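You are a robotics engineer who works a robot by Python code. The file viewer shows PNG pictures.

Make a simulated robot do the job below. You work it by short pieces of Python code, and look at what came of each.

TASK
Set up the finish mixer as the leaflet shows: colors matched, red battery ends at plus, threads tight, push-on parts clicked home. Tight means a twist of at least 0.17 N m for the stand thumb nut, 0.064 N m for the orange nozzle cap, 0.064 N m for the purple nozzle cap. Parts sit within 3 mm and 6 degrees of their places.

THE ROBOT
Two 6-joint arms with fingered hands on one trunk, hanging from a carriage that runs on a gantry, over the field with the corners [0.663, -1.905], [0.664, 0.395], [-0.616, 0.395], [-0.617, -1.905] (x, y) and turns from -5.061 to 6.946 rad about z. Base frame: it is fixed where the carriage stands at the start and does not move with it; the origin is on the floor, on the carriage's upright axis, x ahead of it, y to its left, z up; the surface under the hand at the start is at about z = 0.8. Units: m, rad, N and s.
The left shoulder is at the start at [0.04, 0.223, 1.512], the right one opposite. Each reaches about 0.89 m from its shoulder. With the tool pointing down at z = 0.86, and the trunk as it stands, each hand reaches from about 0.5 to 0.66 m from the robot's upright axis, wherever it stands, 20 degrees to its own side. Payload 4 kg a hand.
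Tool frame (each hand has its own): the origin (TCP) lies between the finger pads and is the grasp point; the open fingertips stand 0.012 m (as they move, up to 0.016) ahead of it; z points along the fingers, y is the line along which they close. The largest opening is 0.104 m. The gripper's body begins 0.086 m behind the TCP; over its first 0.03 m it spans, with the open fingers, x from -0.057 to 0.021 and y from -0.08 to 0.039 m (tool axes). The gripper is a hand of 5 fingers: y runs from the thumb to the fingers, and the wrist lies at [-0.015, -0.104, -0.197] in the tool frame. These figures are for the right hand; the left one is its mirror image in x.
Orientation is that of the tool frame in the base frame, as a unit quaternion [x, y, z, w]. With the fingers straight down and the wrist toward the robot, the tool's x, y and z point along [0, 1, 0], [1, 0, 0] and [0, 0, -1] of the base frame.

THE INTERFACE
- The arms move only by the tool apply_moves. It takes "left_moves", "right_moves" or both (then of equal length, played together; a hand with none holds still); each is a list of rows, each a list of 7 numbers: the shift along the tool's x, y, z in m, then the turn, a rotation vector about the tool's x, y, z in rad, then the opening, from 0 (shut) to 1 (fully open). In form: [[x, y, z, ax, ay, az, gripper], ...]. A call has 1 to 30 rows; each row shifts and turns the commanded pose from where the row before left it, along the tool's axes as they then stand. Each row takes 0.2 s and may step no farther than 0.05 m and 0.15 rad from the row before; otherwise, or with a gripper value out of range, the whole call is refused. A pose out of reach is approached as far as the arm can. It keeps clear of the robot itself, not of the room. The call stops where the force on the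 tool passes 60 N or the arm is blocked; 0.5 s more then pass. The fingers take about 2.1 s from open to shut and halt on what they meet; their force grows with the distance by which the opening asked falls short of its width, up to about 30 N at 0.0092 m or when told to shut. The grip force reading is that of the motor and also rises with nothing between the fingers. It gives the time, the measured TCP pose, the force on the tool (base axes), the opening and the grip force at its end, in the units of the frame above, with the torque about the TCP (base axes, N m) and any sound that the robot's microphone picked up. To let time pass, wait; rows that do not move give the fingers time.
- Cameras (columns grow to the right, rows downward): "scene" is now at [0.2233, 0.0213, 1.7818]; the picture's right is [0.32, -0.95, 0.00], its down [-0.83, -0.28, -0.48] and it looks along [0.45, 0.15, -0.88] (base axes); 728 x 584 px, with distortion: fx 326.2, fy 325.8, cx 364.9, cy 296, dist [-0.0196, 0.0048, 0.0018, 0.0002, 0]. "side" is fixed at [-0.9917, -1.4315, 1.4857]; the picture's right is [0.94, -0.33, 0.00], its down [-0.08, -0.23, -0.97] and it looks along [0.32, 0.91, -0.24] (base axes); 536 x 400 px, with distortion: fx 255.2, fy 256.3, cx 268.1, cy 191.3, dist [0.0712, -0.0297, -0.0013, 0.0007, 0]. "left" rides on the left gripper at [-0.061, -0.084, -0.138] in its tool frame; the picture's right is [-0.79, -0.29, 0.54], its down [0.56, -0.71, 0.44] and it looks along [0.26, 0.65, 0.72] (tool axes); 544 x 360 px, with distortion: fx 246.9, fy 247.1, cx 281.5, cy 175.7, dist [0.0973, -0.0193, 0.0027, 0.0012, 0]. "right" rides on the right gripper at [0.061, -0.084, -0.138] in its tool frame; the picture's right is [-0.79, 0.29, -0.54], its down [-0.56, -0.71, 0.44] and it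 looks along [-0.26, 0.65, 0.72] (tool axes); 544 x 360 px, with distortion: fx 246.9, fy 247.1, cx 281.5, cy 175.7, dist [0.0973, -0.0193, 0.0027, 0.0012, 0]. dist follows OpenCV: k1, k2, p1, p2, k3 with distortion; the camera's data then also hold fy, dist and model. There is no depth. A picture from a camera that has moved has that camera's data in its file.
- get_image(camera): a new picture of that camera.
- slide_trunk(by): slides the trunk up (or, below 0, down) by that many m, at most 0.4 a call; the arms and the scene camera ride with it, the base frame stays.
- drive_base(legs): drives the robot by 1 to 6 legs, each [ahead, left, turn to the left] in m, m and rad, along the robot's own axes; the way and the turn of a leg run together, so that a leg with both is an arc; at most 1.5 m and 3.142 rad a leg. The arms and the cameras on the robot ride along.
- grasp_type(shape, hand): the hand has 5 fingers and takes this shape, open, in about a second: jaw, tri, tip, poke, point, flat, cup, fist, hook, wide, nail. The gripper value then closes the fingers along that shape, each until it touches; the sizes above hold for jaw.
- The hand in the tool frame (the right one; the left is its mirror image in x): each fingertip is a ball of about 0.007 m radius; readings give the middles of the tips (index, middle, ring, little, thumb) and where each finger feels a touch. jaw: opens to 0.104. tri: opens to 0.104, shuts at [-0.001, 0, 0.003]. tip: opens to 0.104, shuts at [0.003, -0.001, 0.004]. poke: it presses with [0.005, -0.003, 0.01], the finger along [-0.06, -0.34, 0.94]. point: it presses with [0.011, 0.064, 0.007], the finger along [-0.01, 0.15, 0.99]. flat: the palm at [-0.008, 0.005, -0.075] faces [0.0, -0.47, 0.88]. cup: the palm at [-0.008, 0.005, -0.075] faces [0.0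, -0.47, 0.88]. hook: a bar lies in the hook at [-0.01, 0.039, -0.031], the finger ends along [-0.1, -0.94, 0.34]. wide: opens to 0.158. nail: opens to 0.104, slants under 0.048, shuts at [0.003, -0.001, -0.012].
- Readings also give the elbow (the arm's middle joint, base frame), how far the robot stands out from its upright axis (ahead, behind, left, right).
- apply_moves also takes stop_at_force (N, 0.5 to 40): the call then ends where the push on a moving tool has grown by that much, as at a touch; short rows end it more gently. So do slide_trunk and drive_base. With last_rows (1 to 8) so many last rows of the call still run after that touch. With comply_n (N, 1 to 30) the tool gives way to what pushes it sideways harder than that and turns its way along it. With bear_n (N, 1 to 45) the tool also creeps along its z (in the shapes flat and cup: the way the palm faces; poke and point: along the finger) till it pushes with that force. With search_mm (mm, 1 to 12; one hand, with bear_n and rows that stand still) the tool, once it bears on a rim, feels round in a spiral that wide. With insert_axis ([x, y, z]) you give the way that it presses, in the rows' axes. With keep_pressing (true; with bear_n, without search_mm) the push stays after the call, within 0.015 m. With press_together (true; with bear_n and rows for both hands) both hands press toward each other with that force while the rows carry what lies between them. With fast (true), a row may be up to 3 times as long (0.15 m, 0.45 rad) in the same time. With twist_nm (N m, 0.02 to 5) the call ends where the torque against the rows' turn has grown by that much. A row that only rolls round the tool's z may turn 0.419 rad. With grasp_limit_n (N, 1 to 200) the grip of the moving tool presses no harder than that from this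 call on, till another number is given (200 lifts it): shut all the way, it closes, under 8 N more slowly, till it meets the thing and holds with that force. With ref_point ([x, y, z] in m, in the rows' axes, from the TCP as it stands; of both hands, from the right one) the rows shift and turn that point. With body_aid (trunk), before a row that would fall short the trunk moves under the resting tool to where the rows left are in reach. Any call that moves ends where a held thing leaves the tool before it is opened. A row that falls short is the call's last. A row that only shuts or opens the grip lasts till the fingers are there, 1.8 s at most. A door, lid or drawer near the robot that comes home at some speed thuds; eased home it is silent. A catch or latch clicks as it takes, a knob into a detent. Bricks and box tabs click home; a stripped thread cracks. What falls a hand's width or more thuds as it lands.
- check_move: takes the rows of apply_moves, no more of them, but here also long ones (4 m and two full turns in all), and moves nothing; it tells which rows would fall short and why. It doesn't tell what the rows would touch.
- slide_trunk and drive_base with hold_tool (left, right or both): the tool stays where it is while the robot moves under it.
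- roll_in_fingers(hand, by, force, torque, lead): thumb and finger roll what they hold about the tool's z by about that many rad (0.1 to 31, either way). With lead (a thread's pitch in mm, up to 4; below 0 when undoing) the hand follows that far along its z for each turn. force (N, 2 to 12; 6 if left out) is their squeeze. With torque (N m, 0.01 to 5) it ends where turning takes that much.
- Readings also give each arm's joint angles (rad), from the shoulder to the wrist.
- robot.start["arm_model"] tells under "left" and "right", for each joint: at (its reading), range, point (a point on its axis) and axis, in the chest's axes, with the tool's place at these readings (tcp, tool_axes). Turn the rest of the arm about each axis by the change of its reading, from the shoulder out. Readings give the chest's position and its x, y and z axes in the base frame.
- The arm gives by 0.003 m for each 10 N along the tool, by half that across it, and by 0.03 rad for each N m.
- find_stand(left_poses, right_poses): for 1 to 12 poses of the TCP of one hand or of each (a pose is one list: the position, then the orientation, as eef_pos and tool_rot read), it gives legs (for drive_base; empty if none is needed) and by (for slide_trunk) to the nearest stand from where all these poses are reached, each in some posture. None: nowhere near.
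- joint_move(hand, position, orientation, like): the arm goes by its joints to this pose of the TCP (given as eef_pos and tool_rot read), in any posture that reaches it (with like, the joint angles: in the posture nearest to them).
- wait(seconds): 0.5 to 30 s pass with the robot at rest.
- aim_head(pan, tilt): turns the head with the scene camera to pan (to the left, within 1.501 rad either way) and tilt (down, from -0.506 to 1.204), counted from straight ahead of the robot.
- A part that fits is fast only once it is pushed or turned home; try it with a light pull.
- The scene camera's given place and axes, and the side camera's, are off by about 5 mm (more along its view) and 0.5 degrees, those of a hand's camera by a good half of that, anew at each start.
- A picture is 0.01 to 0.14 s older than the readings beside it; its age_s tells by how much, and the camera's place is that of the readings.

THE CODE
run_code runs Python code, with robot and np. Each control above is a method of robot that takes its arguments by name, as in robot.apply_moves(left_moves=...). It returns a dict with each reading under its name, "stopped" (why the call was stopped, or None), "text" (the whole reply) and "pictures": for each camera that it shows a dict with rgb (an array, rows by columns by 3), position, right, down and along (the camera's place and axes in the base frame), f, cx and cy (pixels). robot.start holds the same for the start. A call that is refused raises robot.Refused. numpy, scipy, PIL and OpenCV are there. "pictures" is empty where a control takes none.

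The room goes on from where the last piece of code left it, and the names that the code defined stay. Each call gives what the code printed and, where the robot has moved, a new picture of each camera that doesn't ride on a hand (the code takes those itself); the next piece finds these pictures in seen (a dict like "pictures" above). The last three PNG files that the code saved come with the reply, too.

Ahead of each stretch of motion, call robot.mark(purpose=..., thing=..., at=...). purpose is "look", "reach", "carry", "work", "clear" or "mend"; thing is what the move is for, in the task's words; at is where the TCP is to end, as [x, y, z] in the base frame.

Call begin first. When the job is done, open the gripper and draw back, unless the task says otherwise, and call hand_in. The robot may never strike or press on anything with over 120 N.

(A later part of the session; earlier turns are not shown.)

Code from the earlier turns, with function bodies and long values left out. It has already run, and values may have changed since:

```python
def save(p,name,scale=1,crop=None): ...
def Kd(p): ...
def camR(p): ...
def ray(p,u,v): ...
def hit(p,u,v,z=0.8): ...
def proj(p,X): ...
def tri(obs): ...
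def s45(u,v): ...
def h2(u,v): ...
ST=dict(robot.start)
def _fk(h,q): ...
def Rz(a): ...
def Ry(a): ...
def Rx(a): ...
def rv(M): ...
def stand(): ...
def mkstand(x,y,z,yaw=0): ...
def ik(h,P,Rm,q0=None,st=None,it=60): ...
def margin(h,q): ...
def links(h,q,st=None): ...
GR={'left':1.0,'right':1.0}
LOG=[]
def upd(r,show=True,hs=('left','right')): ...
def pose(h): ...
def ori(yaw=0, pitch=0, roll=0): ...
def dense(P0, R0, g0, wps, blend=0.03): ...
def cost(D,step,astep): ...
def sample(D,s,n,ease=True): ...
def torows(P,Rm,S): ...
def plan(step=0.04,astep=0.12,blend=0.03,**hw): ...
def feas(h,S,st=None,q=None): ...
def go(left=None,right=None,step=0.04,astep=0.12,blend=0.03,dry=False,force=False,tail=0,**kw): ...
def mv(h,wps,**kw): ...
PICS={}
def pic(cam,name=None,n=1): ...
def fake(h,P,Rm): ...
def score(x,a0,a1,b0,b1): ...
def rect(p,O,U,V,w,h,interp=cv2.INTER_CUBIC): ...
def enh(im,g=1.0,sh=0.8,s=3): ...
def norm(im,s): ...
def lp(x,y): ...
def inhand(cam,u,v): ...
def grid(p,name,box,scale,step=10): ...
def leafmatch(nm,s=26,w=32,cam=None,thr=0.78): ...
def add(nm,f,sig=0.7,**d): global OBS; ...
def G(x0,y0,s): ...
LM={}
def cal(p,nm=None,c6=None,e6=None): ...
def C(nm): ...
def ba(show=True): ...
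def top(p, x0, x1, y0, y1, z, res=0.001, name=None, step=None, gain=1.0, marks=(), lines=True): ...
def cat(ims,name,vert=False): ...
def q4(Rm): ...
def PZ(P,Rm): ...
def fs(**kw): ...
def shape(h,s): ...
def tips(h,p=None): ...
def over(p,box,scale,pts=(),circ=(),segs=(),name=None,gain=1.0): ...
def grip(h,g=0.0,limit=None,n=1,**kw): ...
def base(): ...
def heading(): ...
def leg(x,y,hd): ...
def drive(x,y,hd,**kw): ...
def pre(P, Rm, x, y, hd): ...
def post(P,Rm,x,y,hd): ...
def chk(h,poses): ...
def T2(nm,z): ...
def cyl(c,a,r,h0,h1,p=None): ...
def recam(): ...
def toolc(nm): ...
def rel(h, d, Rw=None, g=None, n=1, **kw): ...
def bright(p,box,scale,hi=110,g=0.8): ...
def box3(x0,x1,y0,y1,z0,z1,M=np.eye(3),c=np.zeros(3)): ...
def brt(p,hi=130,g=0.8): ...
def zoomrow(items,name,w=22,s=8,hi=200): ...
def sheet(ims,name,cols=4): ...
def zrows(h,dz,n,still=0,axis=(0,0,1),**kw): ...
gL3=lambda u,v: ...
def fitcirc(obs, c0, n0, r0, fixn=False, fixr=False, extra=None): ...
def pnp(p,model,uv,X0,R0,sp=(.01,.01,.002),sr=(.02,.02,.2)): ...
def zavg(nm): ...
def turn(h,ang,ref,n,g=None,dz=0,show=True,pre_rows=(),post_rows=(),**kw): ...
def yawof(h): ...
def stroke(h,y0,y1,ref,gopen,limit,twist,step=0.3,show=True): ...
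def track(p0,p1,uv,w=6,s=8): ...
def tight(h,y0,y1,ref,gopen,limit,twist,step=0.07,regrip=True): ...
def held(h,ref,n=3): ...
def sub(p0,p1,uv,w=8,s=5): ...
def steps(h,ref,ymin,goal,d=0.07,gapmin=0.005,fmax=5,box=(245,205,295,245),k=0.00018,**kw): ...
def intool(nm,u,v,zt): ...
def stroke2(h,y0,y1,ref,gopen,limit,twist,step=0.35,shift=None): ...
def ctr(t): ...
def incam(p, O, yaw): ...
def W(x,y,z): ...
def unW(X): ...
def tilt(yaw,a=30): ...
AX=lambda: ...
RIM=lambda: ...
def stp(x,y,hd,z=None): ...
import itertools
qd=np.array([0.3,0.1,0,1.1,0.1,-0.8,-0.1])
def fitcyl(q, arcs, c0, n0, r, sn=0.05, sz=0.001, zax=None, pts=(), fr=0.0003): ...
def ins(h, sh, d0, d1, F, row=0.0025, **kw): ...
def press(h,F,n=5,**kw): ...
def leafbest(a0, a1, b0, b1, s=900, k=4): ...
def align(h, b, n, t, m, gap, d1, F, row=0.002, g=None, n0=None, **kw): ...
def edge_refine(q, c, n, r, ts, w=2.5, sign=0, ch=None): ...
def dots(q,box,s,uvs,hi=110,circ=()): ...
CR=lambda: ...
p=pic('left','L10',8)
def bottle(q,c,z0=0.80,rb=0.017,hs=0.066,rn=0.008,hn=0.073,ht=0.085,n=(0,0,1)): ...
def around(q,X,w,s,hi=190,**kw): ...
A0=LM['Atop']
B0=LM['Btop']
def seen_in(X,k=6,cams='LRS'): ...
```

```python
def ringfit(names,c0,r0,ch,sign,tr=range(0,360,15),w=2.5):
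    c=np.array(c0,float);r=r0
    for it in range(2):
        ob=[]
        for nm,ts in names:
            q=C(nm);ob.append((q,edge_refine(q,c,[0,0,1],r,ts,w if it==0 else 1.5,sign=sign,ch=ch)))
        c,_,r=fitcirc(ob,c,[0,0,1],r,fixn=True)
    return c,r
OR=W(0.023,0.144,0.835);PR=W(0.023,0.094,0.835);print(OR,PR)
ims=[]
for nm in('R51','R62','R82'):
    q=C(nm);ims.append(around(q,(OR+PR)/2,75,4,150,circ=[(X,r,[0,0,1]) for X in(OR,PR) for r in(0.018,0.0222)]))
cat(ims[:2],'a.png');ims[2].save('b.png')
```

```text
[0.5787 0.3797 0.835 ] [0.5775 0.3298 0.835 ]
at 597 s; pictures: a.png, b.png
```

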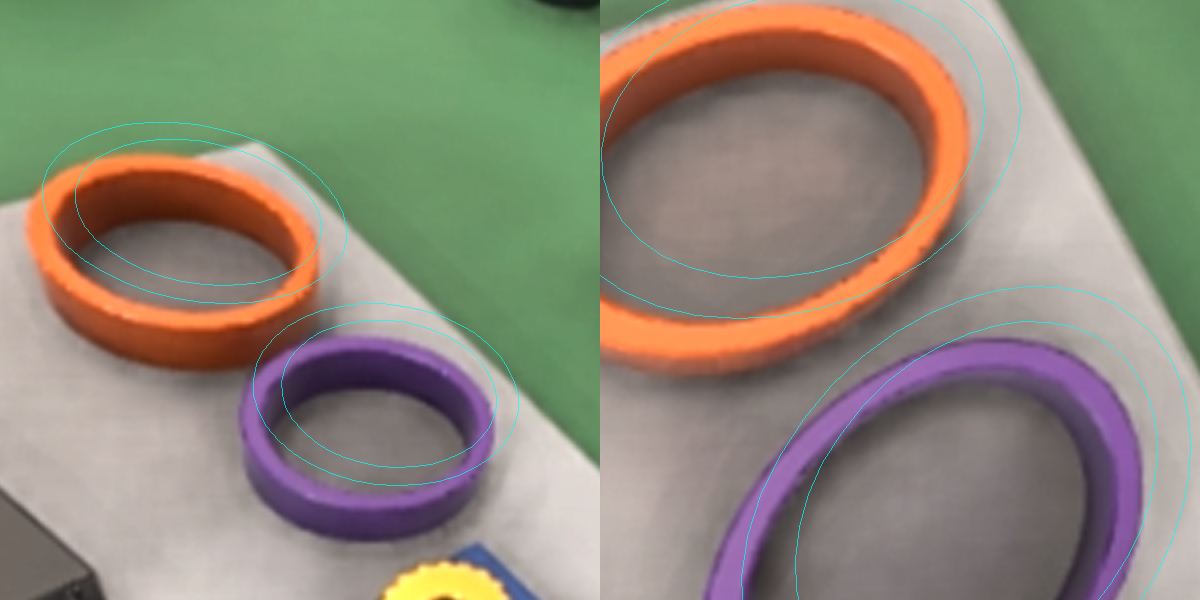

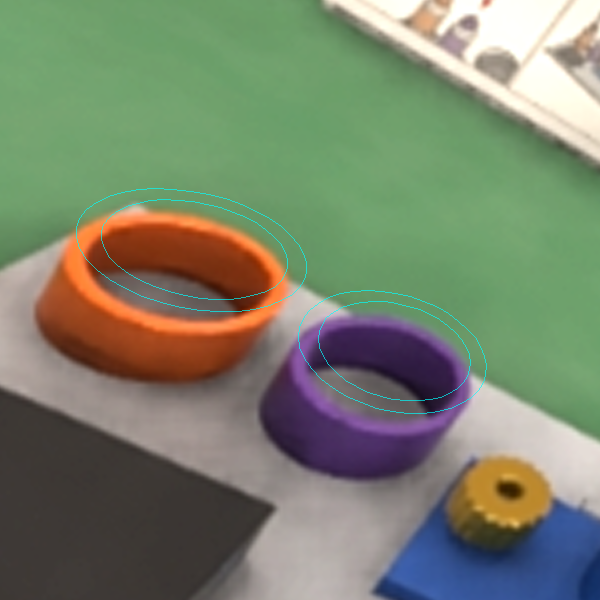

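```python
X=(OR+PR)/2
def org(nm,X,w): u,v=proj(C(nm),X);return int(u)-w,int(v)-w
g1=G(*org('R51',X,75),4);g2=G(*org('R62',X,75),4);g3=G(*org('R82',X,75),4)
q1,q2,q3=C('R51'),C('R62'),C('R82')
oi=[(q1,[g1(*u) for u in[(55,222),(85,183),(150,168),(240,190),(295,245),(275,293),(200,311),(110,292),(65,255)]]),(q2,[g2(u-600,v) for u,v in[(620,100),(700,45),(790,29),(880,55),(932,130),(915,225),(840,290),(720,322),(620,308)]]),(q3,[g3(*u) for u in[(87,255),(115,228),(165,222),(240,243),(275,285),(250,315),(190,321),(120,300)]])]
oc,_,r=fitcirc(oi,OR-[0.004,0,0.002],[0,0,1],0.018,fixn=True)
oo=[(q1,[g1(*u) for u in[(25,225),(55,175),(140,154),(240,172),(305,215),(320,255)]]),(q2,[g2(u-600,v) for u,v in[(620,45),(700,14),(800,3),(900,30),(955,85),(968,140)]]),(q3,[g3(*u) for u in[(70,243),(105,215),(160,210),(240,232),(287,280)]])]
_=fitcirc(oo,oc,[0,0,1],0.022,fixn=True)
pi_=[(q1,[g1(*u) for u in[(259,415),(290,368),(360,348),(440,368),(480,420),(455,475),(380,493),(300,475)]]),(q2,[g2(u-600,v) for u,v in[(765,540),(820,450),(900,388),(1000,364),(1080,395),(1115,480),(1095,570)]]),(q3,[g3(*u) for u in[(303,358),(330,330),(380,325),(440,352),(458,390),(430,417),(375,420),(320,395)]])]
pc,_,r=fitcirc(pi_,PR-[0.004,0,0.002],[0,0,1],0.018,fixn=True)
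print(unW(oc),unW(pc))
cat([around(C('R38'),[0.541,0.015,0.812],22,14,150),bright(PICS['L5'],(500,320,544,360),14,190,1)],'a.png')
```

```text
c [0.5731 0.3777 0.8318] n [0. 0. 1.] tilt 0.0 r 0.0174 rms 0.65
c [0.5733 0.3784 0.8318] n [0. 0. 1.] tilt 0.0 r 0.0210 rms 0.41
c [0.5727 0.3284 0.8306] n [0. 0. 1.] tilt 0.0 r 0.0178 rms 0.53
[0.0175 0.1419 0.8318] [0.0182 0.0926 0.8306]
at 597 s; pictures: a.png
```

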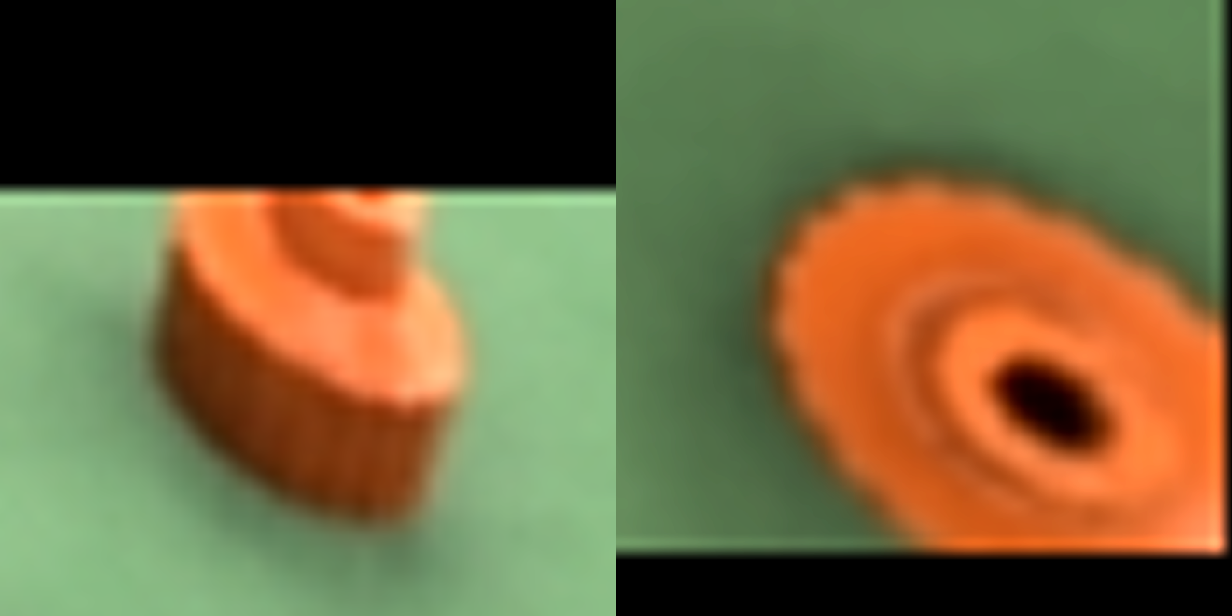

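```python
OR=np.array([0.5731,0.378,0.8305]);PR=np.array([0.5724,0.3282,0.8305])
def tst(st,P,Rm,h='right',q0=None):
    q,e=ik(h,P,Rm,qd if q0 is None else q0,st,80);return (round(margin(h,q),2) if e<0.001 else -1)
for z in(1.42,):
  for x,hd in itertools.product([0.04,0.08,0.12,0.16,0.2],[20,30,40,50]):
    st=stp(x,0.39,hd,z)
    print(z,x,hd,'A',tst(st,[0.869,-0.027,0.865],ori(-5)),'B',tst(st,[0.798,-0.19,0.865],ori(-25)),'ring',tst(st,OR+[0,0,0.048],ori(hd)),tst(st,OR+[0,0,0.12],ori(hd)),tst(st,PR+[0,0,0.12],ori(hd)),'caps',tst(st,[0.541,0.015,0.813],ori(-20)),tst(st,[0.562,-0.208,0.813],ori(-35)),'syr',tst(st,[0.734,-0.086,0.86],ori(-15)))
```

```text
1.42 0.04 20 A -1 B -1 ring 0.19 0.14 0.29 caps 0.82 0.88 syr 0.55
1.42 0.04 30 A -1 B -1 ring 0.42 0.43 0.48 caps 0.55 0.65 syr 0.79
1.42 0.04 40 A -1 B -1 ring 0.64 0.42 0.39 caps 0.28 -1 syr 0.81
1.42 0.04 50 A -1 B -1 ring 0.58 0.38 -1 caps 0.07 -1 syr 0.51
1.42 0.08 20 A -1 B -1 ring 0.13 0.06 0.22 caps 0.69 0.78 syr 0.9
1.42 0.08 30 A -1 B -1 ring 0.35 0.34 0.39 caps 0.44 0.48 syr 0.96
1.42 0.08 40 A -1 B -1 ring 0.56 0.34 0.31 caps 0.2 -1 syr 0.55
1.42 0.08 50 A -1 B -1 ring 0.51 0.3 -1 caps 0.01 -1 syr -1
1.42 0.12 20 A -1 B -1 ring 0.05 -1 0.14 caps 0.57 0.61 syr 1.12
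1.42 0.12 30 A 0.47 B -1 ring 0.27 0.24 0.3 caps 0.33 0.34 syr 0.74
1.42 0.12 40 A 0.72 B -1 ring 0.48 0.26 0.23 caps 0.12 -1 syr 0.35
1.42 0.12 50 A 0.73 B -1 ring 0.44 0.22 0.07 caps -1 -1 syr -1
1.42 0.16 20 A 0.68 B 0.55 ring -1 -1 0.03 caps 0.46 0.46 syr 0.94
1.42 0.16 30 A 0.9 B 0.73 ring 0.18 0.11 0.23 caps 0.24 -1 syr 0.54
1.42 0.16 40 A 0.83 B 0.64 ring 0.42 0.19 0.16 caps 0.06 -1 syr -1
1.42 0.16 50 A 0.44 B -1 ring 0.38 0.15 0.1 caps -1 -1 syr -1
1.42 0.2 20 A 0.99 B 0.88 ring -1 -1 -1 caps 0.36 0.33 syr 0.76
1.42 0.2 30 A 1.01 B 0.74 ring 0.08 -1 0.16 caps 0.16 -1 syr 0.36
1.42 0.2 40 A 0.59 B 0.45 ring 0.3 0.14 0.11 caps 0.01 -1 syr -1
1.42 0.2 50 A -1 B -1 ring 0.34 0.1 0.1 caps -1 -1 syr -1
at 597 s; pictures: none, as the robot has not moved
```

```python
for S_ in[(0.15,0.39,38),(0.15,0.39,45),(0.12,0.39,42),(0.08,0.39,38),(0.04,0.39,35)]:
    print(S_)
    for X,yw in[(OR,S_[2]),(PR,S_[2]-10)]:
        chk('right',[pre(P,Rm,*S_) for P,Rm in [(X+[0,0,0.12],ori(yw)),(X+[0,0,0.048],ori(yw))]])
```

```text
(0.15, 0.39, 38)
chk ok
chk ok
(0.15, 0.39, 45)
chk ok
chk ok
(0.12, 0.39, 42)
chk ok
chk ok
(0.08, 0.39, 38)
chk ok
chk ok
(0.04, 0.39, 35)
chk ok
chk ok
at 597 s; pictures: scene, side
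```

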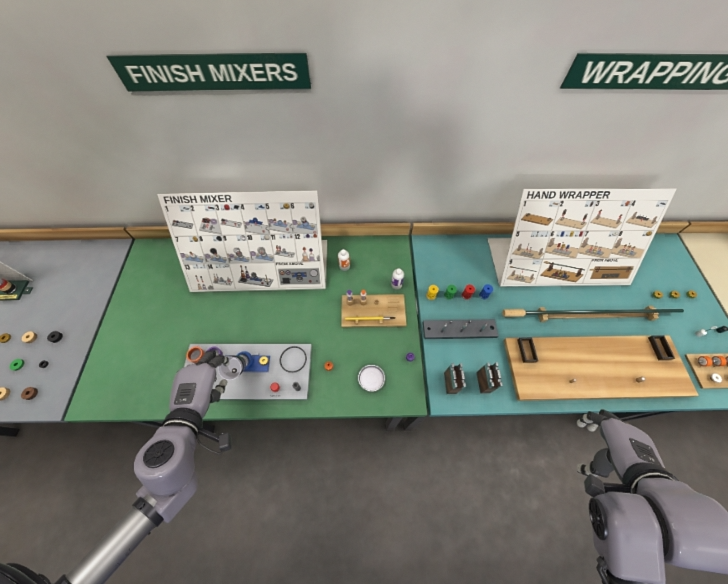

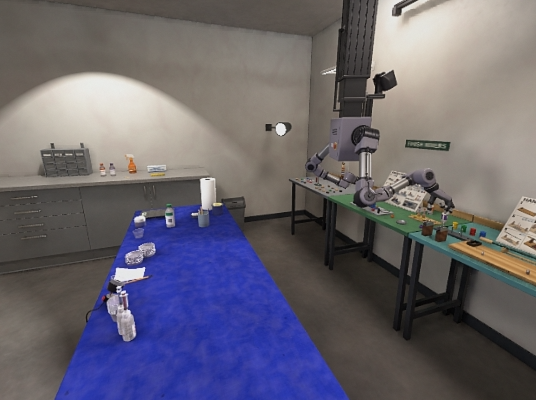

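```python
A0=LM['Atop'].copy();B0=LM['Btop'].copy()
robot.mark(purpose='reach',thing='bottle A',at=[float(A0[0]),float(A0[1]),0.8645])
drive(0.16,0.39,37)
upd(robot.aim_head(pan=-0.6,tilt=1.07),hs=())
mv('right',[([0.80,0.0,0.985],ori(0),0.56),([A0[0]-0.004,A0[1],0.945],ori(-5),0.54),([A0[0],A0[1],0.915],ori(-5),0.54)],step=0.045,blend=0.03)
p=pic('right','R84',8);s=pic('scene','S25',8)
q=C('R84');around(q,A0-[0,0,.03],55,9,**bottle(q,A0,rb=0.0172,hn=0.075,ht=0.086)).save('a.png');save(p,'b.png',2);print(toolc('R84')[0])
```

```text
t 600.3 stopped: None | 
  left P [0.1743 0.8838 0.9621] rot [ 13.3 -25.9  58.2] F [0.2, -0.1, 0.0] T [-0.01, 0.04, 0.02] gap 0.0268 grip 0.0
  right P [0.694  0.3512 1.0297] rot [-0.3  0.  32.9] F [-0.2, -0.2, 0.4] T [0.02, 0.01, -0.02] gap 0.0655 grip 0.1
  base [0.1603, 0.3876, 0.652] 0.6552017449229692
t 601.9 stopped: None | 
right 12 rows {'err': 0.0921, 'marg': 0.0, 'sing': np.float64(0.01), 'dq': np.float64(0.81), 'q': array([-0.37,  1.13,  0.  ,  0.83, -1.54,  0.36,  3.  ])}
CHECK ["right hand would fall short: row 3, 4, 5, 6, 7, 8, 9 (row 3: the arm can't take that pose from this posture; short by 0.019 m and 0.035 rad; another posture of the arm reaches the last pose; with body_aid the robot looks for a place from which the rows are in reach)"]
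Traceback (most recent call last):
  File "code176", line 5, in <module>
    mv('right',[([0.80,0.0,0.985],ori(0),0.56),([A0[0]-0.004,A0[1],0.945],ori(-5),0.54),([A0[0],A0[1],0.915],ori(-5),0.54)],step=0.045,blend=0.03)
    ~~^^^^^^^^^^^^^^^^^^^^^^^^^^^^^^^^^^^^^^^^^^^^^^^^^^^^^^^^^^^^^^^^^^^^^^^^^^^^^^^^^^^^^^^^^^^^^^^^^^^^^^^^^^^^^^^^^^^^^^^^^^^^^^^^^^^^^^^^^^^^
  File "code5", line 92, in mv
    def mv(h,wps,**kw): return go(**{h:wps},**kw)
                               ~~^^^^^^^^^^^^^^^^
  File "code5", line 85, in go
    if not ok and not force: raise RuntimeError('would fall short')
                             ^^^^^^^^^^^^^^^^^^^^^^^^^^^^^^^^^^^^^^
RuntimeError: would fall short
at 602 s; pictures: scene, side
```

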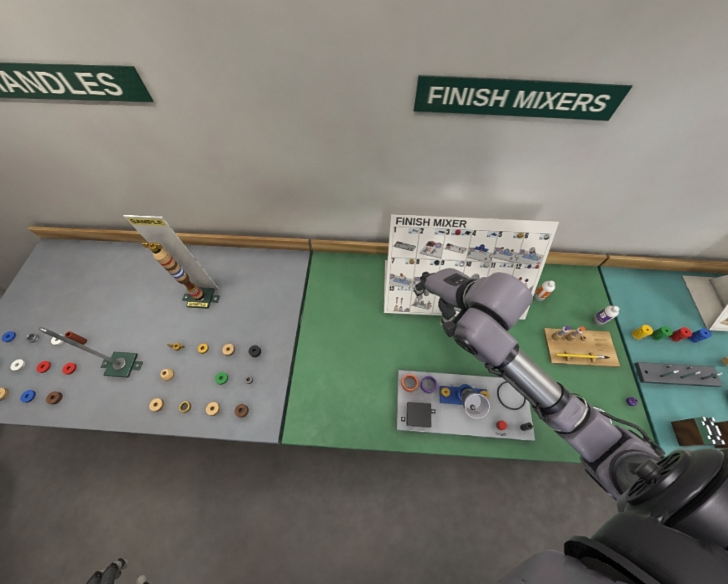

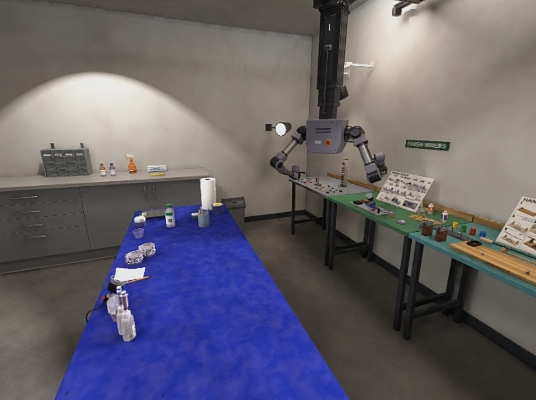

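```python
print(ST['right_joint angles'],pose('right')[0])
for l in LOG[-14:]:
    if l.get('right_joint angles'): print(l['t'],l['right_joint angles'],l['right_eef_pos'])
for nm,P,Rm in [('here',*pose('right')),('way',[0.80,0.0,0.985],ori(0)),('A up',[A0[0],A0[1],0.915],ori(-5)),('A',[A0[0],A0[1],0.865],ori(-5)),('ring',OR+[0,0,0.048],ori(35))]:
    q,e=ik('right',P,Rm,qd,None,200);q2,e2=ik('right',P,Rm,None,None,200);print(nm,round(e,4),q.round(2),round(e2,4),q2.round(2))
```

```text
[-0.239, 0.487, 0.0, 2.283, 0.258, -1.368, 0.389] [0.694  0.3515 1.0298]
577.3 [-0.653, 0.136, 0.0, 1.944, -1.171, -0.572, 1.485] [0.4847, 0.2403, 0.9591]
579.4 [-0.236, 0.483, 0.0, 2.281, 0.258, -1.375, 0.386] [0.5374, 0.2791, 1.0303]
582.3 [-0.239, 0.487, 0.0, 2.283, 0.258, -1.368, 0.391] [0.3172, -0.4878, 1.0297]
583.2 [-0.239, 0.487, 0.0, 2.283, 0.258, -1.368, 0.389] [0.317, -0.488, 1.0296]
585.1 [-0.239, 0.485, 0.0, 2.283, 0.258, -1.368, 0.389] [0.3169, -0.4879, 1.0295]
586.1 [-0.239, 0.485, 0.0, 2.283, 0.258, -1.368, 0.389] [0.317, -0.4879, 1.0295]
587.7 [-0.239, 0.487, 0.0, 2.283, 0.258, -1.368, 0.389] [0.317, -0.488, 1.0295]
589.0 [-0.239, 0.487, 0.0, 2.283, 0.258, -1.368, 0.389] [0.3171, -0.488, 1.0296]
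589.9 [-0.239, 0.487, 0.0, 2.283, 0.258, -1.368, 0.389] [0.3169, -0.488, 1.0295]
593.2 [-0.239, 0.487, 0.0, 2.283, 0.258, -1.368, 0.389] [0.3169, -0.488, 1.0296]
594.9 [-0.239, 0.487, 0.0, 2.283, 0.258, -1.368, 0.389] [0.317, -0.488, 1.0295]
597.1 [-0.239, 0.487, 0.0, 2.283, 0.26, -1.368, 0.391] [0.317, -0.4882, 1.0296]
600.3 [-0.239, 0.487, 0.0, 2.283, 0.258, -1.368, 0.389] [0.694, 0.3512, 1.0297]
601.9 [-0.239, 0.487, 0.0, 2.283, 0.258, -1.368, 0.389] [0.694, 0.3515, 1.0298]
here 0.0 [-0.24  0.48  0.    2.28  0.25 -1.37  0.39] 0.0 [-0.24  0.48  0.    2.28  0.25 -1.37  0.39]
way 0.0515 [-1.07  1.49  0.    1.26 -0.63 -0.07  2.69] 0.0523 [-1.02  1.43  0.    1.23 -0.67 -0.04  2.65]
A up 0.0 [-0.44  1.08  0.    1.22  0.72 -0.44  0.8 ] 0.0002 [-0.44  1.08  0.    1.22  0.72 -0.44  0.8 ]
A 0.0002 [-0.21  0.91  0.    1.01  0.76 -0.44  0.5 ] 0.0001 [-0.21  0.91  0.    1.01  0.75 -0.44  0.5 ]
ring 0.0 [-0.48 -0.07  0.    2.06 -0.07 -0.93  0.01] 0.0 [-0.48 -0.07  0.    2.06 -0.07 -0.93  0.01]
at 602 s; pictures: none, as the robot has not moved
```

```python
for P in([0.72,0.15,0.98],[0.76,0.0,0.96],[0.82,-0.03,0.96],[0.869,-0.027,0.955],[0.869,-0.027,0.865],[0.798,-0.19,0.96],[0.798,-0.19,0.865],[0.72,-0.08,0.965]):
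    o=[]
    for yw in(-60,-45,-30,-15,0,15):
        q,e=ik('right',P,ori(yw),qd,None,150);o.append('%d:%s'%(yw,('m%.2f s%.2f'%(margin('right',q),q[5])) if e<0.001 else '--'))
    print(P,' | '.join(o))
```

```text
[0.72, 0.15, 0.98] -60:m0.18 s-1.83 | -45:m0.38 s-1.62 | -30:m0.39 s-1.36 | -15:-- | 0:-- | 15:--
[0.76, 0.0, 0.96] -60:-- | -45:-- | -30:-- | -15:-- | 0:-- | 15:--
[0.82, -0.03, 0.96] -60:m0.53 s-1.15 | -45:-- | -30:-- | -15:-- | 0:-- | 15:--
[0.869, -0.027, 0.955] -60:m0.77 s-1.24 | -45:m0.78 s-1.01 | -30:m0.61 s-0.75 | -15:m0.48 s-0.48 | 0:m0.42 s-0.26 | 15:m0.47 s-0.22
[0.869, -0.027, 0.865] -60:m0.85 s-1.02 | -45:m0.94 s-0.86 | -30:m0.99 s-0.68 | -15:m0.95 s-0.51 | 0:m0.94 s-0.42 | 15:m0.85 s-0.49
[0.798, -0.19, 0.96] -60:-- | -45:-- | -30:-- | -15:-- | 0:m0.19 s0.37 | 15:m0.28 s0.85
[0.798, -0.19, 0.865] -60:m0.75 s-0.68 | -45:m0.77 s-0.49 | -30:m0.73 s-0.31 | -15:m0.69 s-0.29 | 0:-- | 15:--
[0.72, -0.08, 0.965] -60:-- | -45:-- | -30:-- | -15:-- | 0:-- | 15:--
at 602 s; pictures: none, as the robot has not moved
```

```python
for P in([0.68,0.2,0.93],[0.70,0.10,0.915],[0.73,0.04,0.905],[0.775,-0.01,0.905],[0.82,-0.03,0.905],[0.82,-0.03,0.92],[0.81,-0.10,0.89],[0.798,-0.19,0.89],[0.798,-0.19,0.91]):
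    o=[]
    for yw in(-60,-45,-30,-15,0,15):
        q,e=ik('right',P,ori(yw),qd,None,150);o.append('%d:%s'%(yw,('m%.2f s%.2f q1 %.1f'%(margin('right',q),q[5],q[1])) if e<0.001 else '--'))
    print(P,' | '.join(o))
```

```text
[0.68, 0.2, 0.93] -60:m0.24 s-1.76 q1 0.3 | -45:m0.41 s-1.60 q1 0.4 | -30:m0.48 s-1.42 q1 0.5 | -15:m0.45 s-1.22 q1 0.6 | 0:m0.45 s-1.00 q1 0.7 | 15:m0.37 s-0.76 q1 0.9
[0.7, 0.1, 0.915] -60:m0.44 s-1.57 q1 0.7 | -45:m0.53 s-1.37 q1 0.8 | -30:m0.39 s-1.13 q1 0.9 | -15:m0.23 s-0.88 q1 1.0 | 0:m0.02 s-0.62 q1 1.3 | 15:--
[0.73, 0.04, 0.905] -60:m0.57 s-1.37 q1 0.9 | -45:m0.42 s-1.15 q1 1.0 | -30:m0.27 s-0.90 q1 1.1 | -15:m0.11 s-0.64 q1 1.2 | 0:-- | 15:--
[0.775, -0.01, 0.905] -60:m0.61 s-1.21 q1 1.0 | -45:m0.46 s-0.98 q1 1.1 | -30:m0.31 s-0.72 q1 1.1 | -15:m0.19 s-0.45 q1 1.2 | 0:m0.16 s-0.12 q1 1.3 | 15:--
[0.82, -0.03, 0.905] -60:m0.81 s-1.16 q1 0.9 | -45:m0.67 s-0.95 q1 1.0 | -30:m0.54 s-0.70 q1 1.1 | -15:m0.46 s-0.45 q1 1.1 | 0:m0.42 s-0.23 q1 1.1 | 15:m0.42 s-0.14 q1 1.2
[0.82, -0.03, 0.92] -60:m0.76 s-1.18 q1 1.0 | -45:m0.59 s-0.95 q1 1.1 | -30:m0.44 s-0.69 q1 1.2 | -15:m0.34 s-0.42 q1 1.2 | 0:m0.31 s-0.17 q1 1.2 | 15:m0.30 s-0.04 q1 1.3
[0.81, -0.1, 0.89] -60:m0.73 s-0.96 q1 1.0 | -45:m0.60 s-0.73 q1 1.0 | -30:m0.51 s-0.49 q1 1.1 | -15:m0.47 s-0.27 q1 1.1 | 0:m0.46 s-0.15 q1 1.1 | 15:m0.61 s-0.36 q1 1.2
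[0.798, -0.19, 0.89] -60:m0.70 s-0.73 q1 1.0 | -45:m0.60 s-0.50 q1 1.0 | -30:m0.55 s-0.30 q1 1.1 | -15:m0.56 s-0.21 q1 1.1 | 0:m0.51 s-0.51 q1 1.1 | 15:--
[0.798, -0.19, 0.91] -60:m0.57 s-0.73 q1 1.1 | -45:m0.45 s-0.49 q1 1.1 | -30:m0.40 s-0.26 q1 1.1 | -15:m0.56 s0.32 q1 1.1 | 0:m0.26 s0.63 q1 1.0 | 15:--
at 602 s; pictures: none, as the robot has not moved
```

```python
wps=[([0.735,0.15,0.965],ori(-20),0.58),([0.81,0.0,0.93],ori(-35),0.54),([A0[0],A0[1],0.917],ori(-30),0.54)]
if mv('right',wps,step=0.045,blend=0.03,dry=True):
    mv('right',wps,step=0.045,blend=0.03)
    p=pic('right','R84',8);s=pic('scene','S25',8)
    q=C('R84');around(q,A0-[0,0,.03],55,9,**bottle(q,A0,rb=0.0172,hn=0.075,ht=0.086)).save('a.png');save(p,'b.png',2);print(toolc('R84')[0])
```

```text
right 14 rows {'err': 0.0002, 'marg': 0.24, 'sing': np.float64(0.76), 'dq': np.float64(0.32), 'q': array([-0.34,  1.  ,  0.  ,  1.25,  0.4 , -0.76,  1.33])}
t 605.2 stopped: None | right joints allow a turn about the tool's z of: [1.222, -0.524]
  right P [ 0.8701 -0.029   0.9175] rot [ -0.1   0.2 -30. ] F [-0.5, 0.4, 0.3] T [-0.01, -0.02, 0.04] gap 0.0557 grip 0.0
[ 0.8701 -0.0279  0.9176]
at 605 s; pictures: scene, side, a.png, b.png
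```

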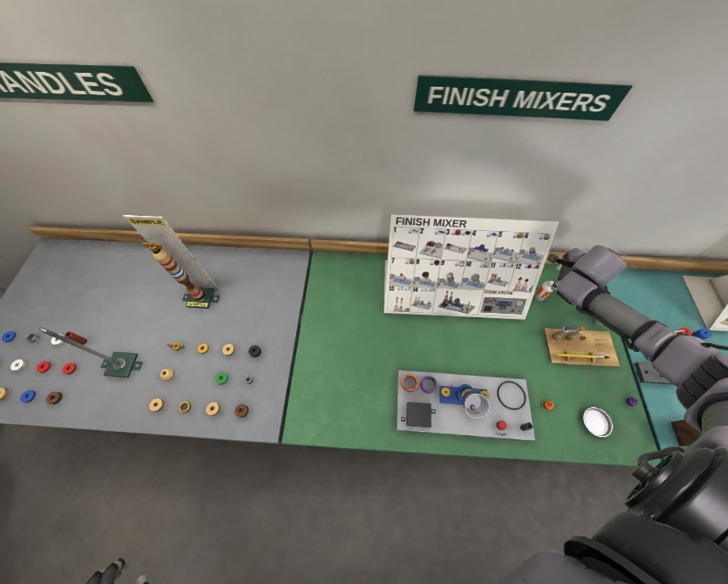

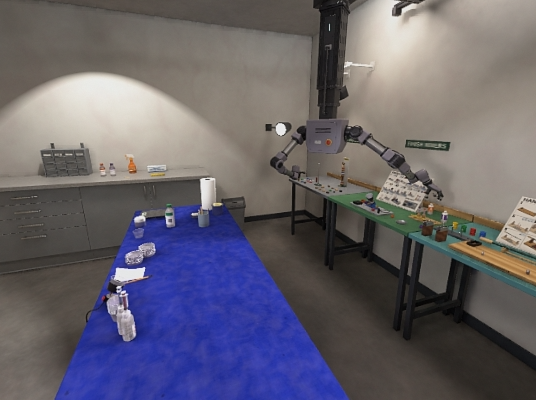

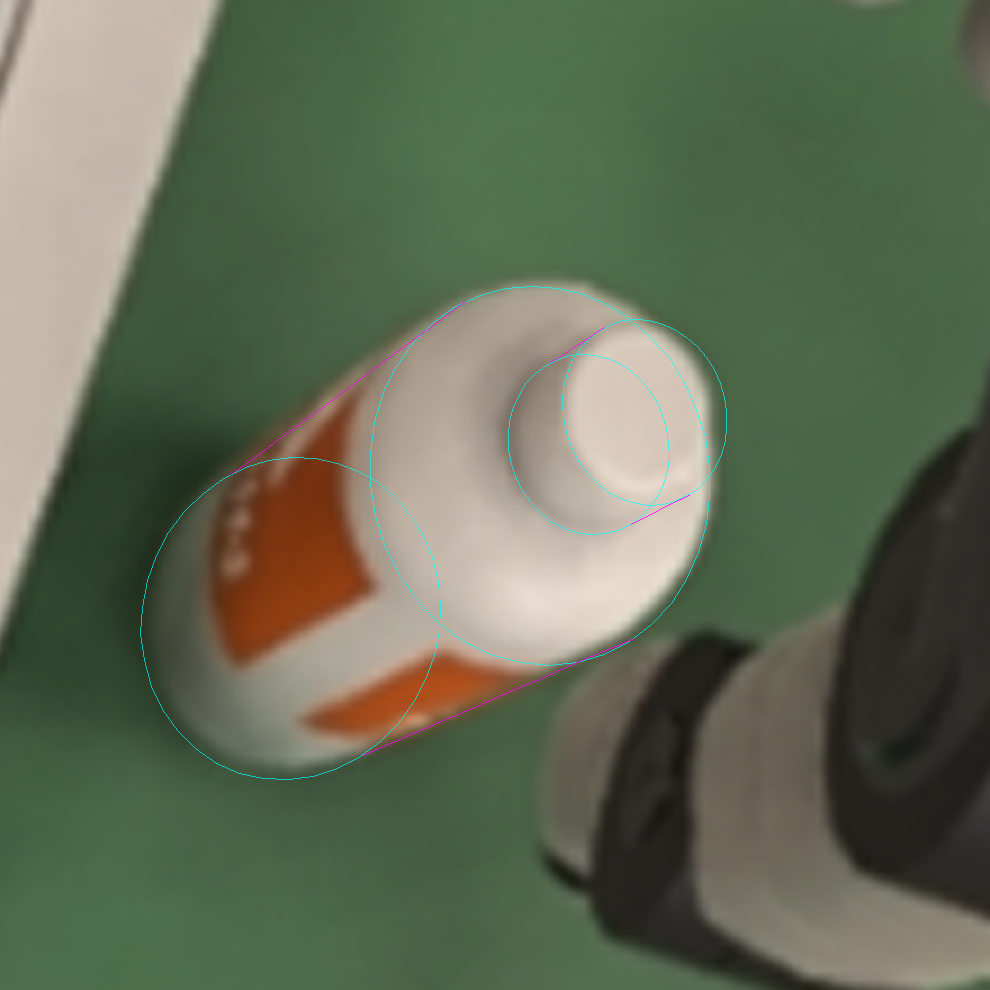

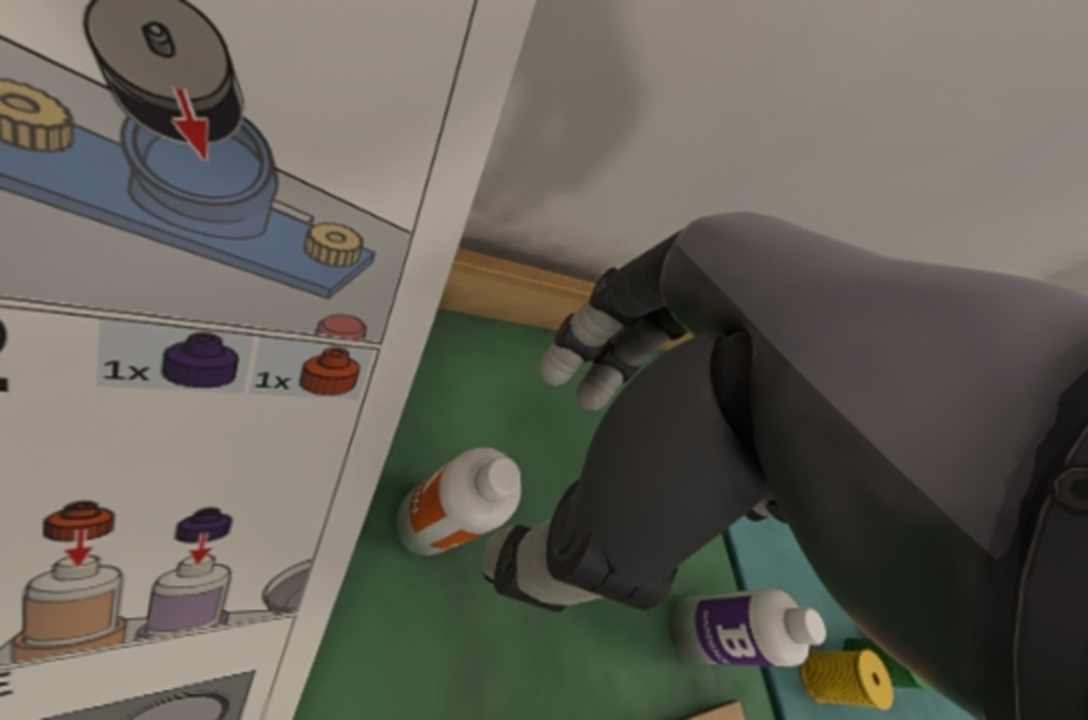

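```python
P,Rm=toolc('R84');d=Rm.T@(np.array([A0[0],A0[1],0.8640])-P)-[-0.0005,-0.001,0];print(d)
rows=[[d[0]*.7,d[1]*.7,0.018,0,0,0,0.53],[d[0]*.3,d[1]*.3,0.02,0,0,0,0.5],[0,0,d[2]-0.038,0,0,0,0.46]]
upd(robot.apply_moves(right_moves=[[float(x) for x in r] for r in rows]),hs=('right',));GR['right']=0.46
grip('right',0,limit=14,n=3)
p=pic('right','R85',8);q=C('R85')
around(q,A0-[0,0,.035],62,8,**bottle(q,A0,rb=0.0172,hn=0.075,ht=0.0855,rn=0.0073)).save('a.png');print(toolc('R85')[0])
```

```text
[ 0.0007 -0.      0.0536]
t 606.3 stopped: None | right joints allow a turn about the tool's z of: [1.047, -0.524]
  right P [ 0.8704 -0.027   0.8627] rot [ -0.2   0.2 -30. ] F [0.0, 0.6, 0.5] T [0.04, -0.03, -0.01] gap 0.0477 grip 0.0
t 609.0 stopped: None | right joints allow a turn about the tool's z of: [0.873, -0.524]
  right P [ 0.8697 -0.0275  0.8641] rot [ -0.2   0.  -30. ] F [0.0, -0.3, 0.4] T [0.0, 0.03, -0.01] gap 0.0244 grip 13.8
    right_mean force: [0.0, -0.14, 0.0]
    right_touch: [[0.0064, 0.0142, 0.0041], [-0.0078, 0.0141, 0.0027], -, -, [-0.0005, -0.0166, 0.0027]]
   tips [[0.0075, 0.0194, 0.0047], [-0.0104, 0.0174, 0.004]] [-0.0001, -0.0218, 0.003]
[ 0.8699 -0.0266  0.8641]
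at 609 s; pictures: scene, side, a.png
```

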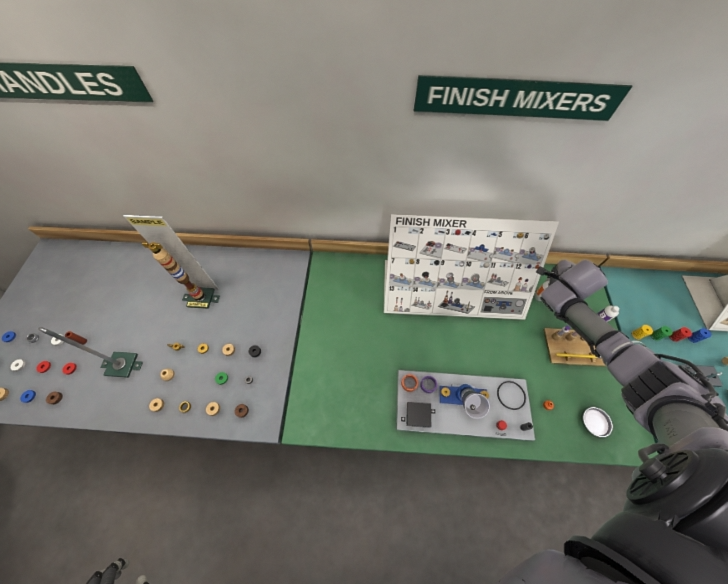

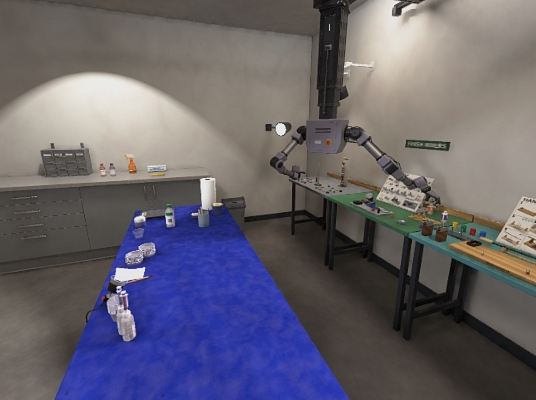

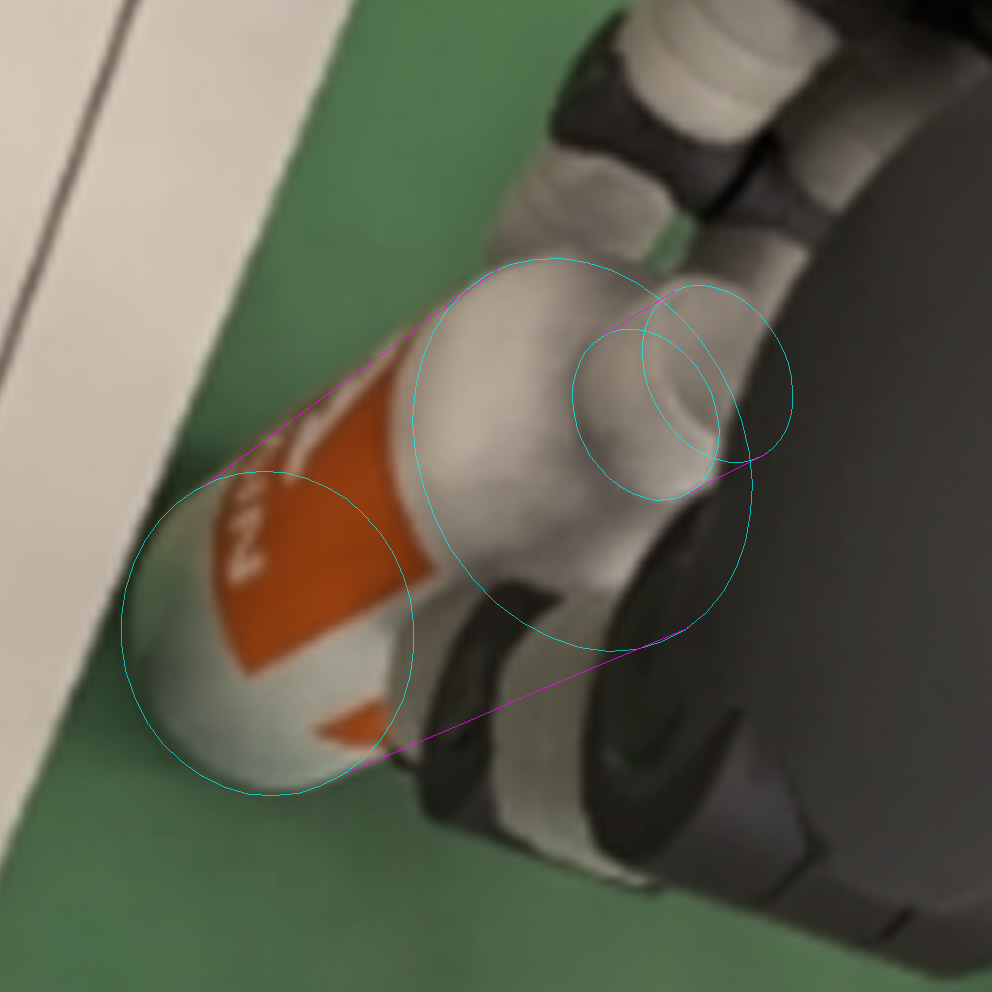

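```python
robot.mark(purpose='carry',thing='bottle A',at=[float(OR[0]),float(OR[1]),0.8785])
P,Rm=pose('right')
wps=[(P+[0,0,0.025],Rm,0),([0.795,-0.012,0.905],ori(-33),0),([0.735,0.05,0.912],ori(-30),0),([0.675,0.21,0.925],ori(-5),0),([0.60,0.365,0.925],ori(28),0),(OR+[0,0,0.077]+ori(33)@[0.0005,0.001,0],ori(33),0)]
if mv('right',wps,step=0.04,blend=0.025,dry=True):
    mv('right',wps,step=0.04,blend=0.025)
    p=pic('right','R86',10);s=pic('scene','S26',8);q=C('R86');P,Rm=toolc('R86');c=P+Rm@[-0.0005,-0.0005,0.064]
    kw=bottle(q,c,c[2],rb=0.0172,hn=0.075,ht=0.0855,rn=0.0073,n=-Rm[:,2]);kw['circ']+=[(OR,0.0178,[0,0,1]),(OR,0.0212,[0,0,1])]
    over(brt(q,170),(190,185,310,305),9,name='a.png',**kw);bright(q,(190,185,310,305),9,170).save('b.png');print(P)
```

```text
right 16 rows {'err': 0.0002, 'marg': 0.3, 'sing': np.float64(0.72), 'dq': np.float64(0.27), 'q': array([-0.48, -0.1 ,  0.  ,  2.14, -0.11, -1.02,  0.03])}
t 612.7 stopped: None | right joints allow a turn about the tool's z of: [0.175, -2.094]
  right P [0.5728 0.3778 0.9088] rot [-0.2 -0.2 33. ] F [0.3, 0.1, -1.5] T [-0.04, 0.04, -0.02] gap 0.0246 grip 14.1
    right_touch: [[0.0054, 0.0147, 0.0044], [-0.0072, 0.0132, 0.0041], -, -, [-0.0019, -0.0163, 0.0031]]
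[0.572  0.3785 0.909 ]
at 613 s; pictures: scene, side, a.png, b.png
```

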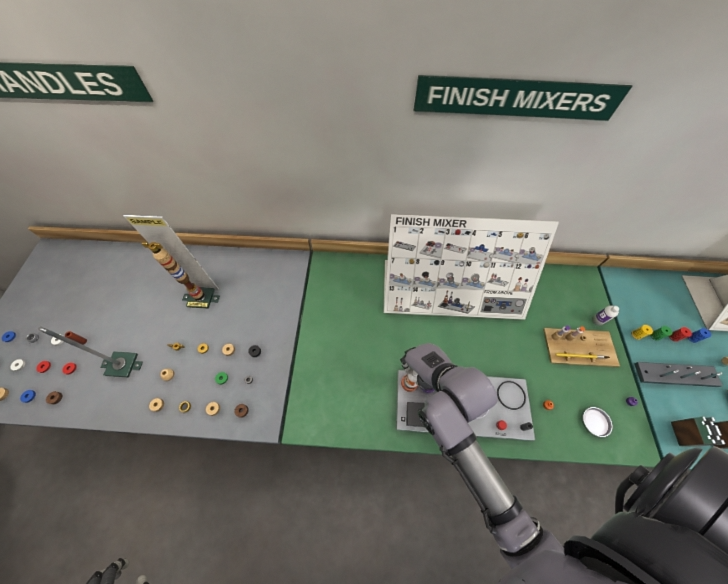

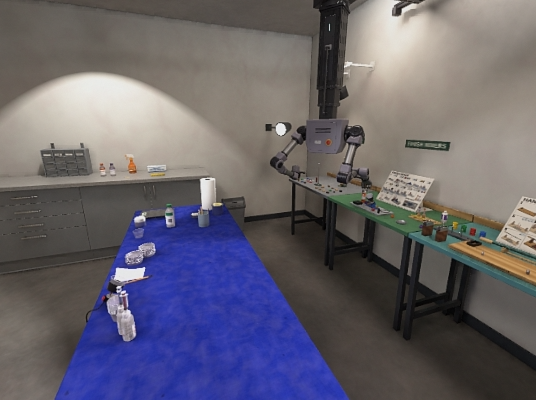

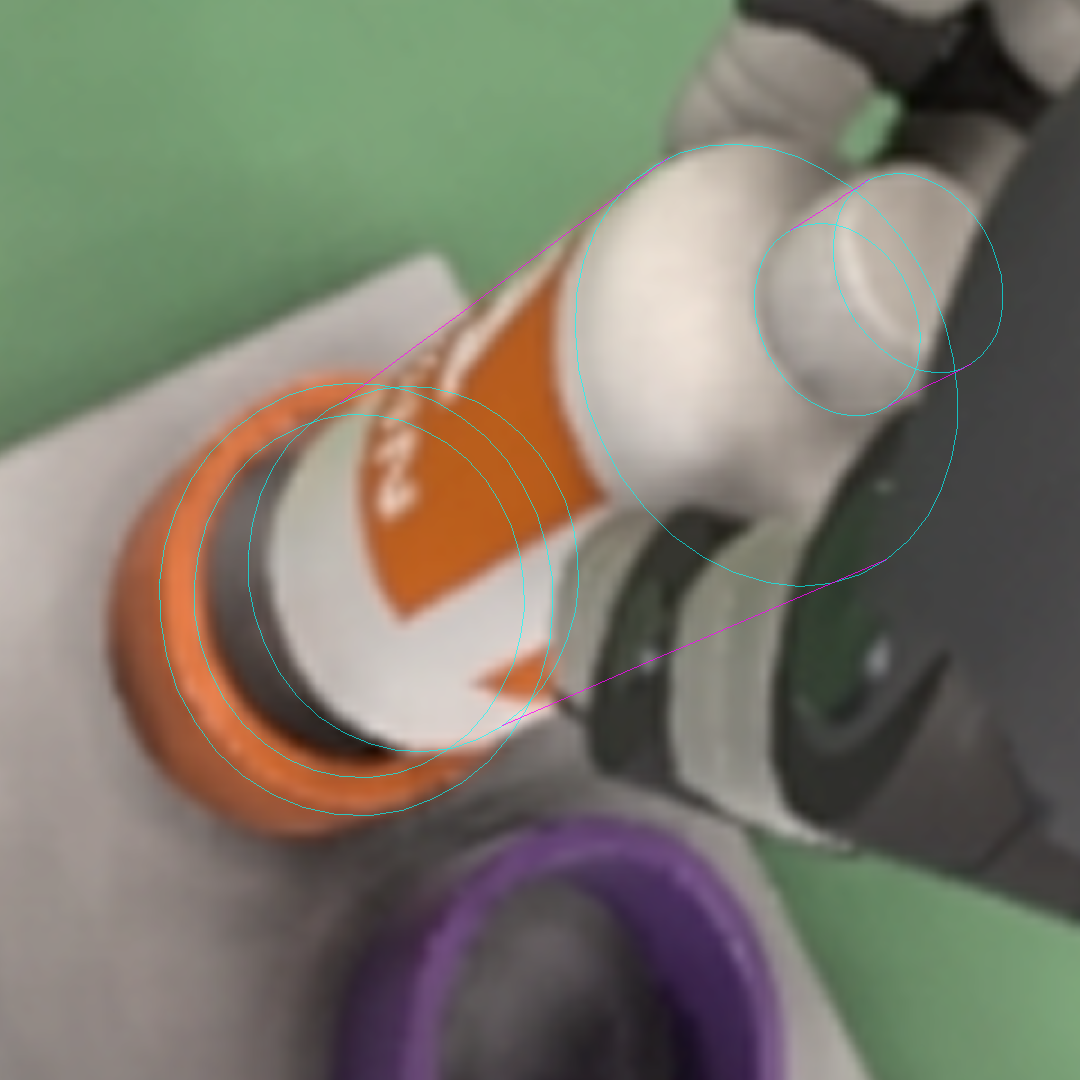

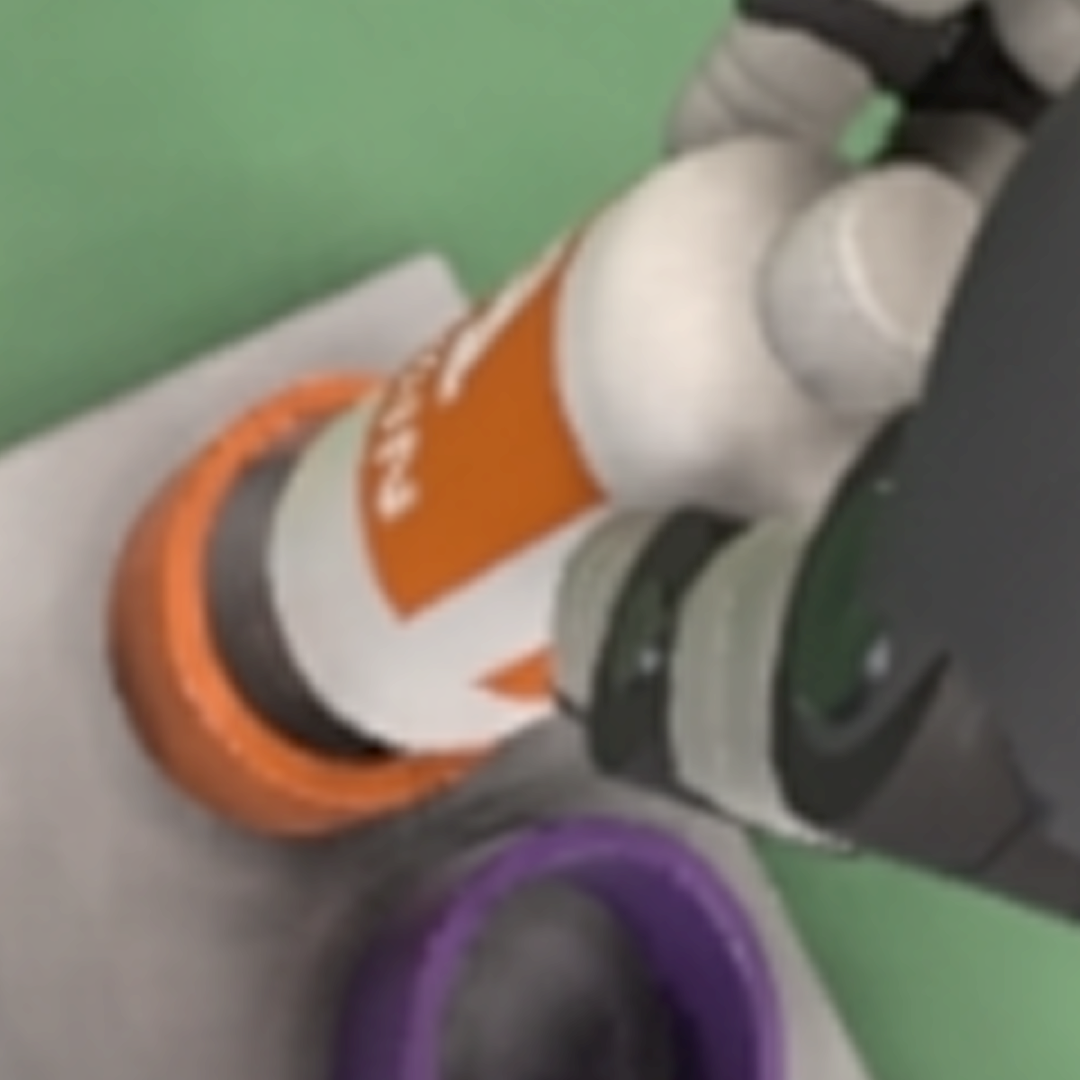

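```python
q4=C('R84');g4=G(*org('R84',A0-[0,0,.03],55),9)
bb=[g4(*u) for u in [(152,625),(165,560),(200,500),(170,700),(225,752),(295,767),(350,755)]]
_=fitcirc([(q4,bb)],[A0[0],A0[1],0.801],[0,0,1],0.0165,fixn=True,extra=lambda c,n,r:[(c[0]-A0[0])*3000,(c[1]-A0[1])*3000])
g=G(190,185,9);q=C('R86');P,Rm=toolc('R86')
bb=[g(*u) for u in [(268,560),(282,490),(320,432),(282,640),(325,710),(385,746),(450,753)]]
nk=[g(*u) for u in [(757,295),(775,240),(775,365),(820,410),(870,417)]]
c,n=fitcyl(q,[(0.002,0.0167,bb),(0.075,0.0073,nk)],P+Rm@[-0.0005,-0.0005,0.064],-Rm[:,2],0.017,sn=0.05,sz=0.0003,fr=0.0001)
ri=[g(*u) for u in [(203,580),(220,505),(262,450),(320,415),(215,655),(260,725),(330,760),(385,762)]]
ro=[g(*u) for u in [(185,480),(250,405),(340,371),(162,580)]]
rc,rn=fitcyl(q,[(0,0.0176,ri),(0,0.0212,ro)],OR,[0,0,1],0.017,sn=0.001,sz=0.0006,fr=0.0002)
print('bottle',(Rm.T@(c-P)).round(4),(Rm.T@n).round(3),'ring',(Rm.T@(rc-P)).round(4),(Rm.T@rn).round(3))
```

```text
c [ 0.8691 -0.0273  0.8018] n [0. 0. 1.] tilt 0.0 r 0.0165 rms 0.16
cyl c [0.5722 0.3765 0.845 ] n [-0.0056  0.0146  0.9999] dr 0.0001 rms 0.19
cyl c [0.574  0.3787 0.8306] n [-0. -0.  1.] dr 0.0000 rms 0.29
bottle [-0.0015 -0.0011  0.064 ] [ 0.011  0.007 -1.   ] ring [-0.0005  0.0015  0.0784] [-0.005  0.004 -1.   ]
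at 613 s; pictures: none, as the robot has not moved
```

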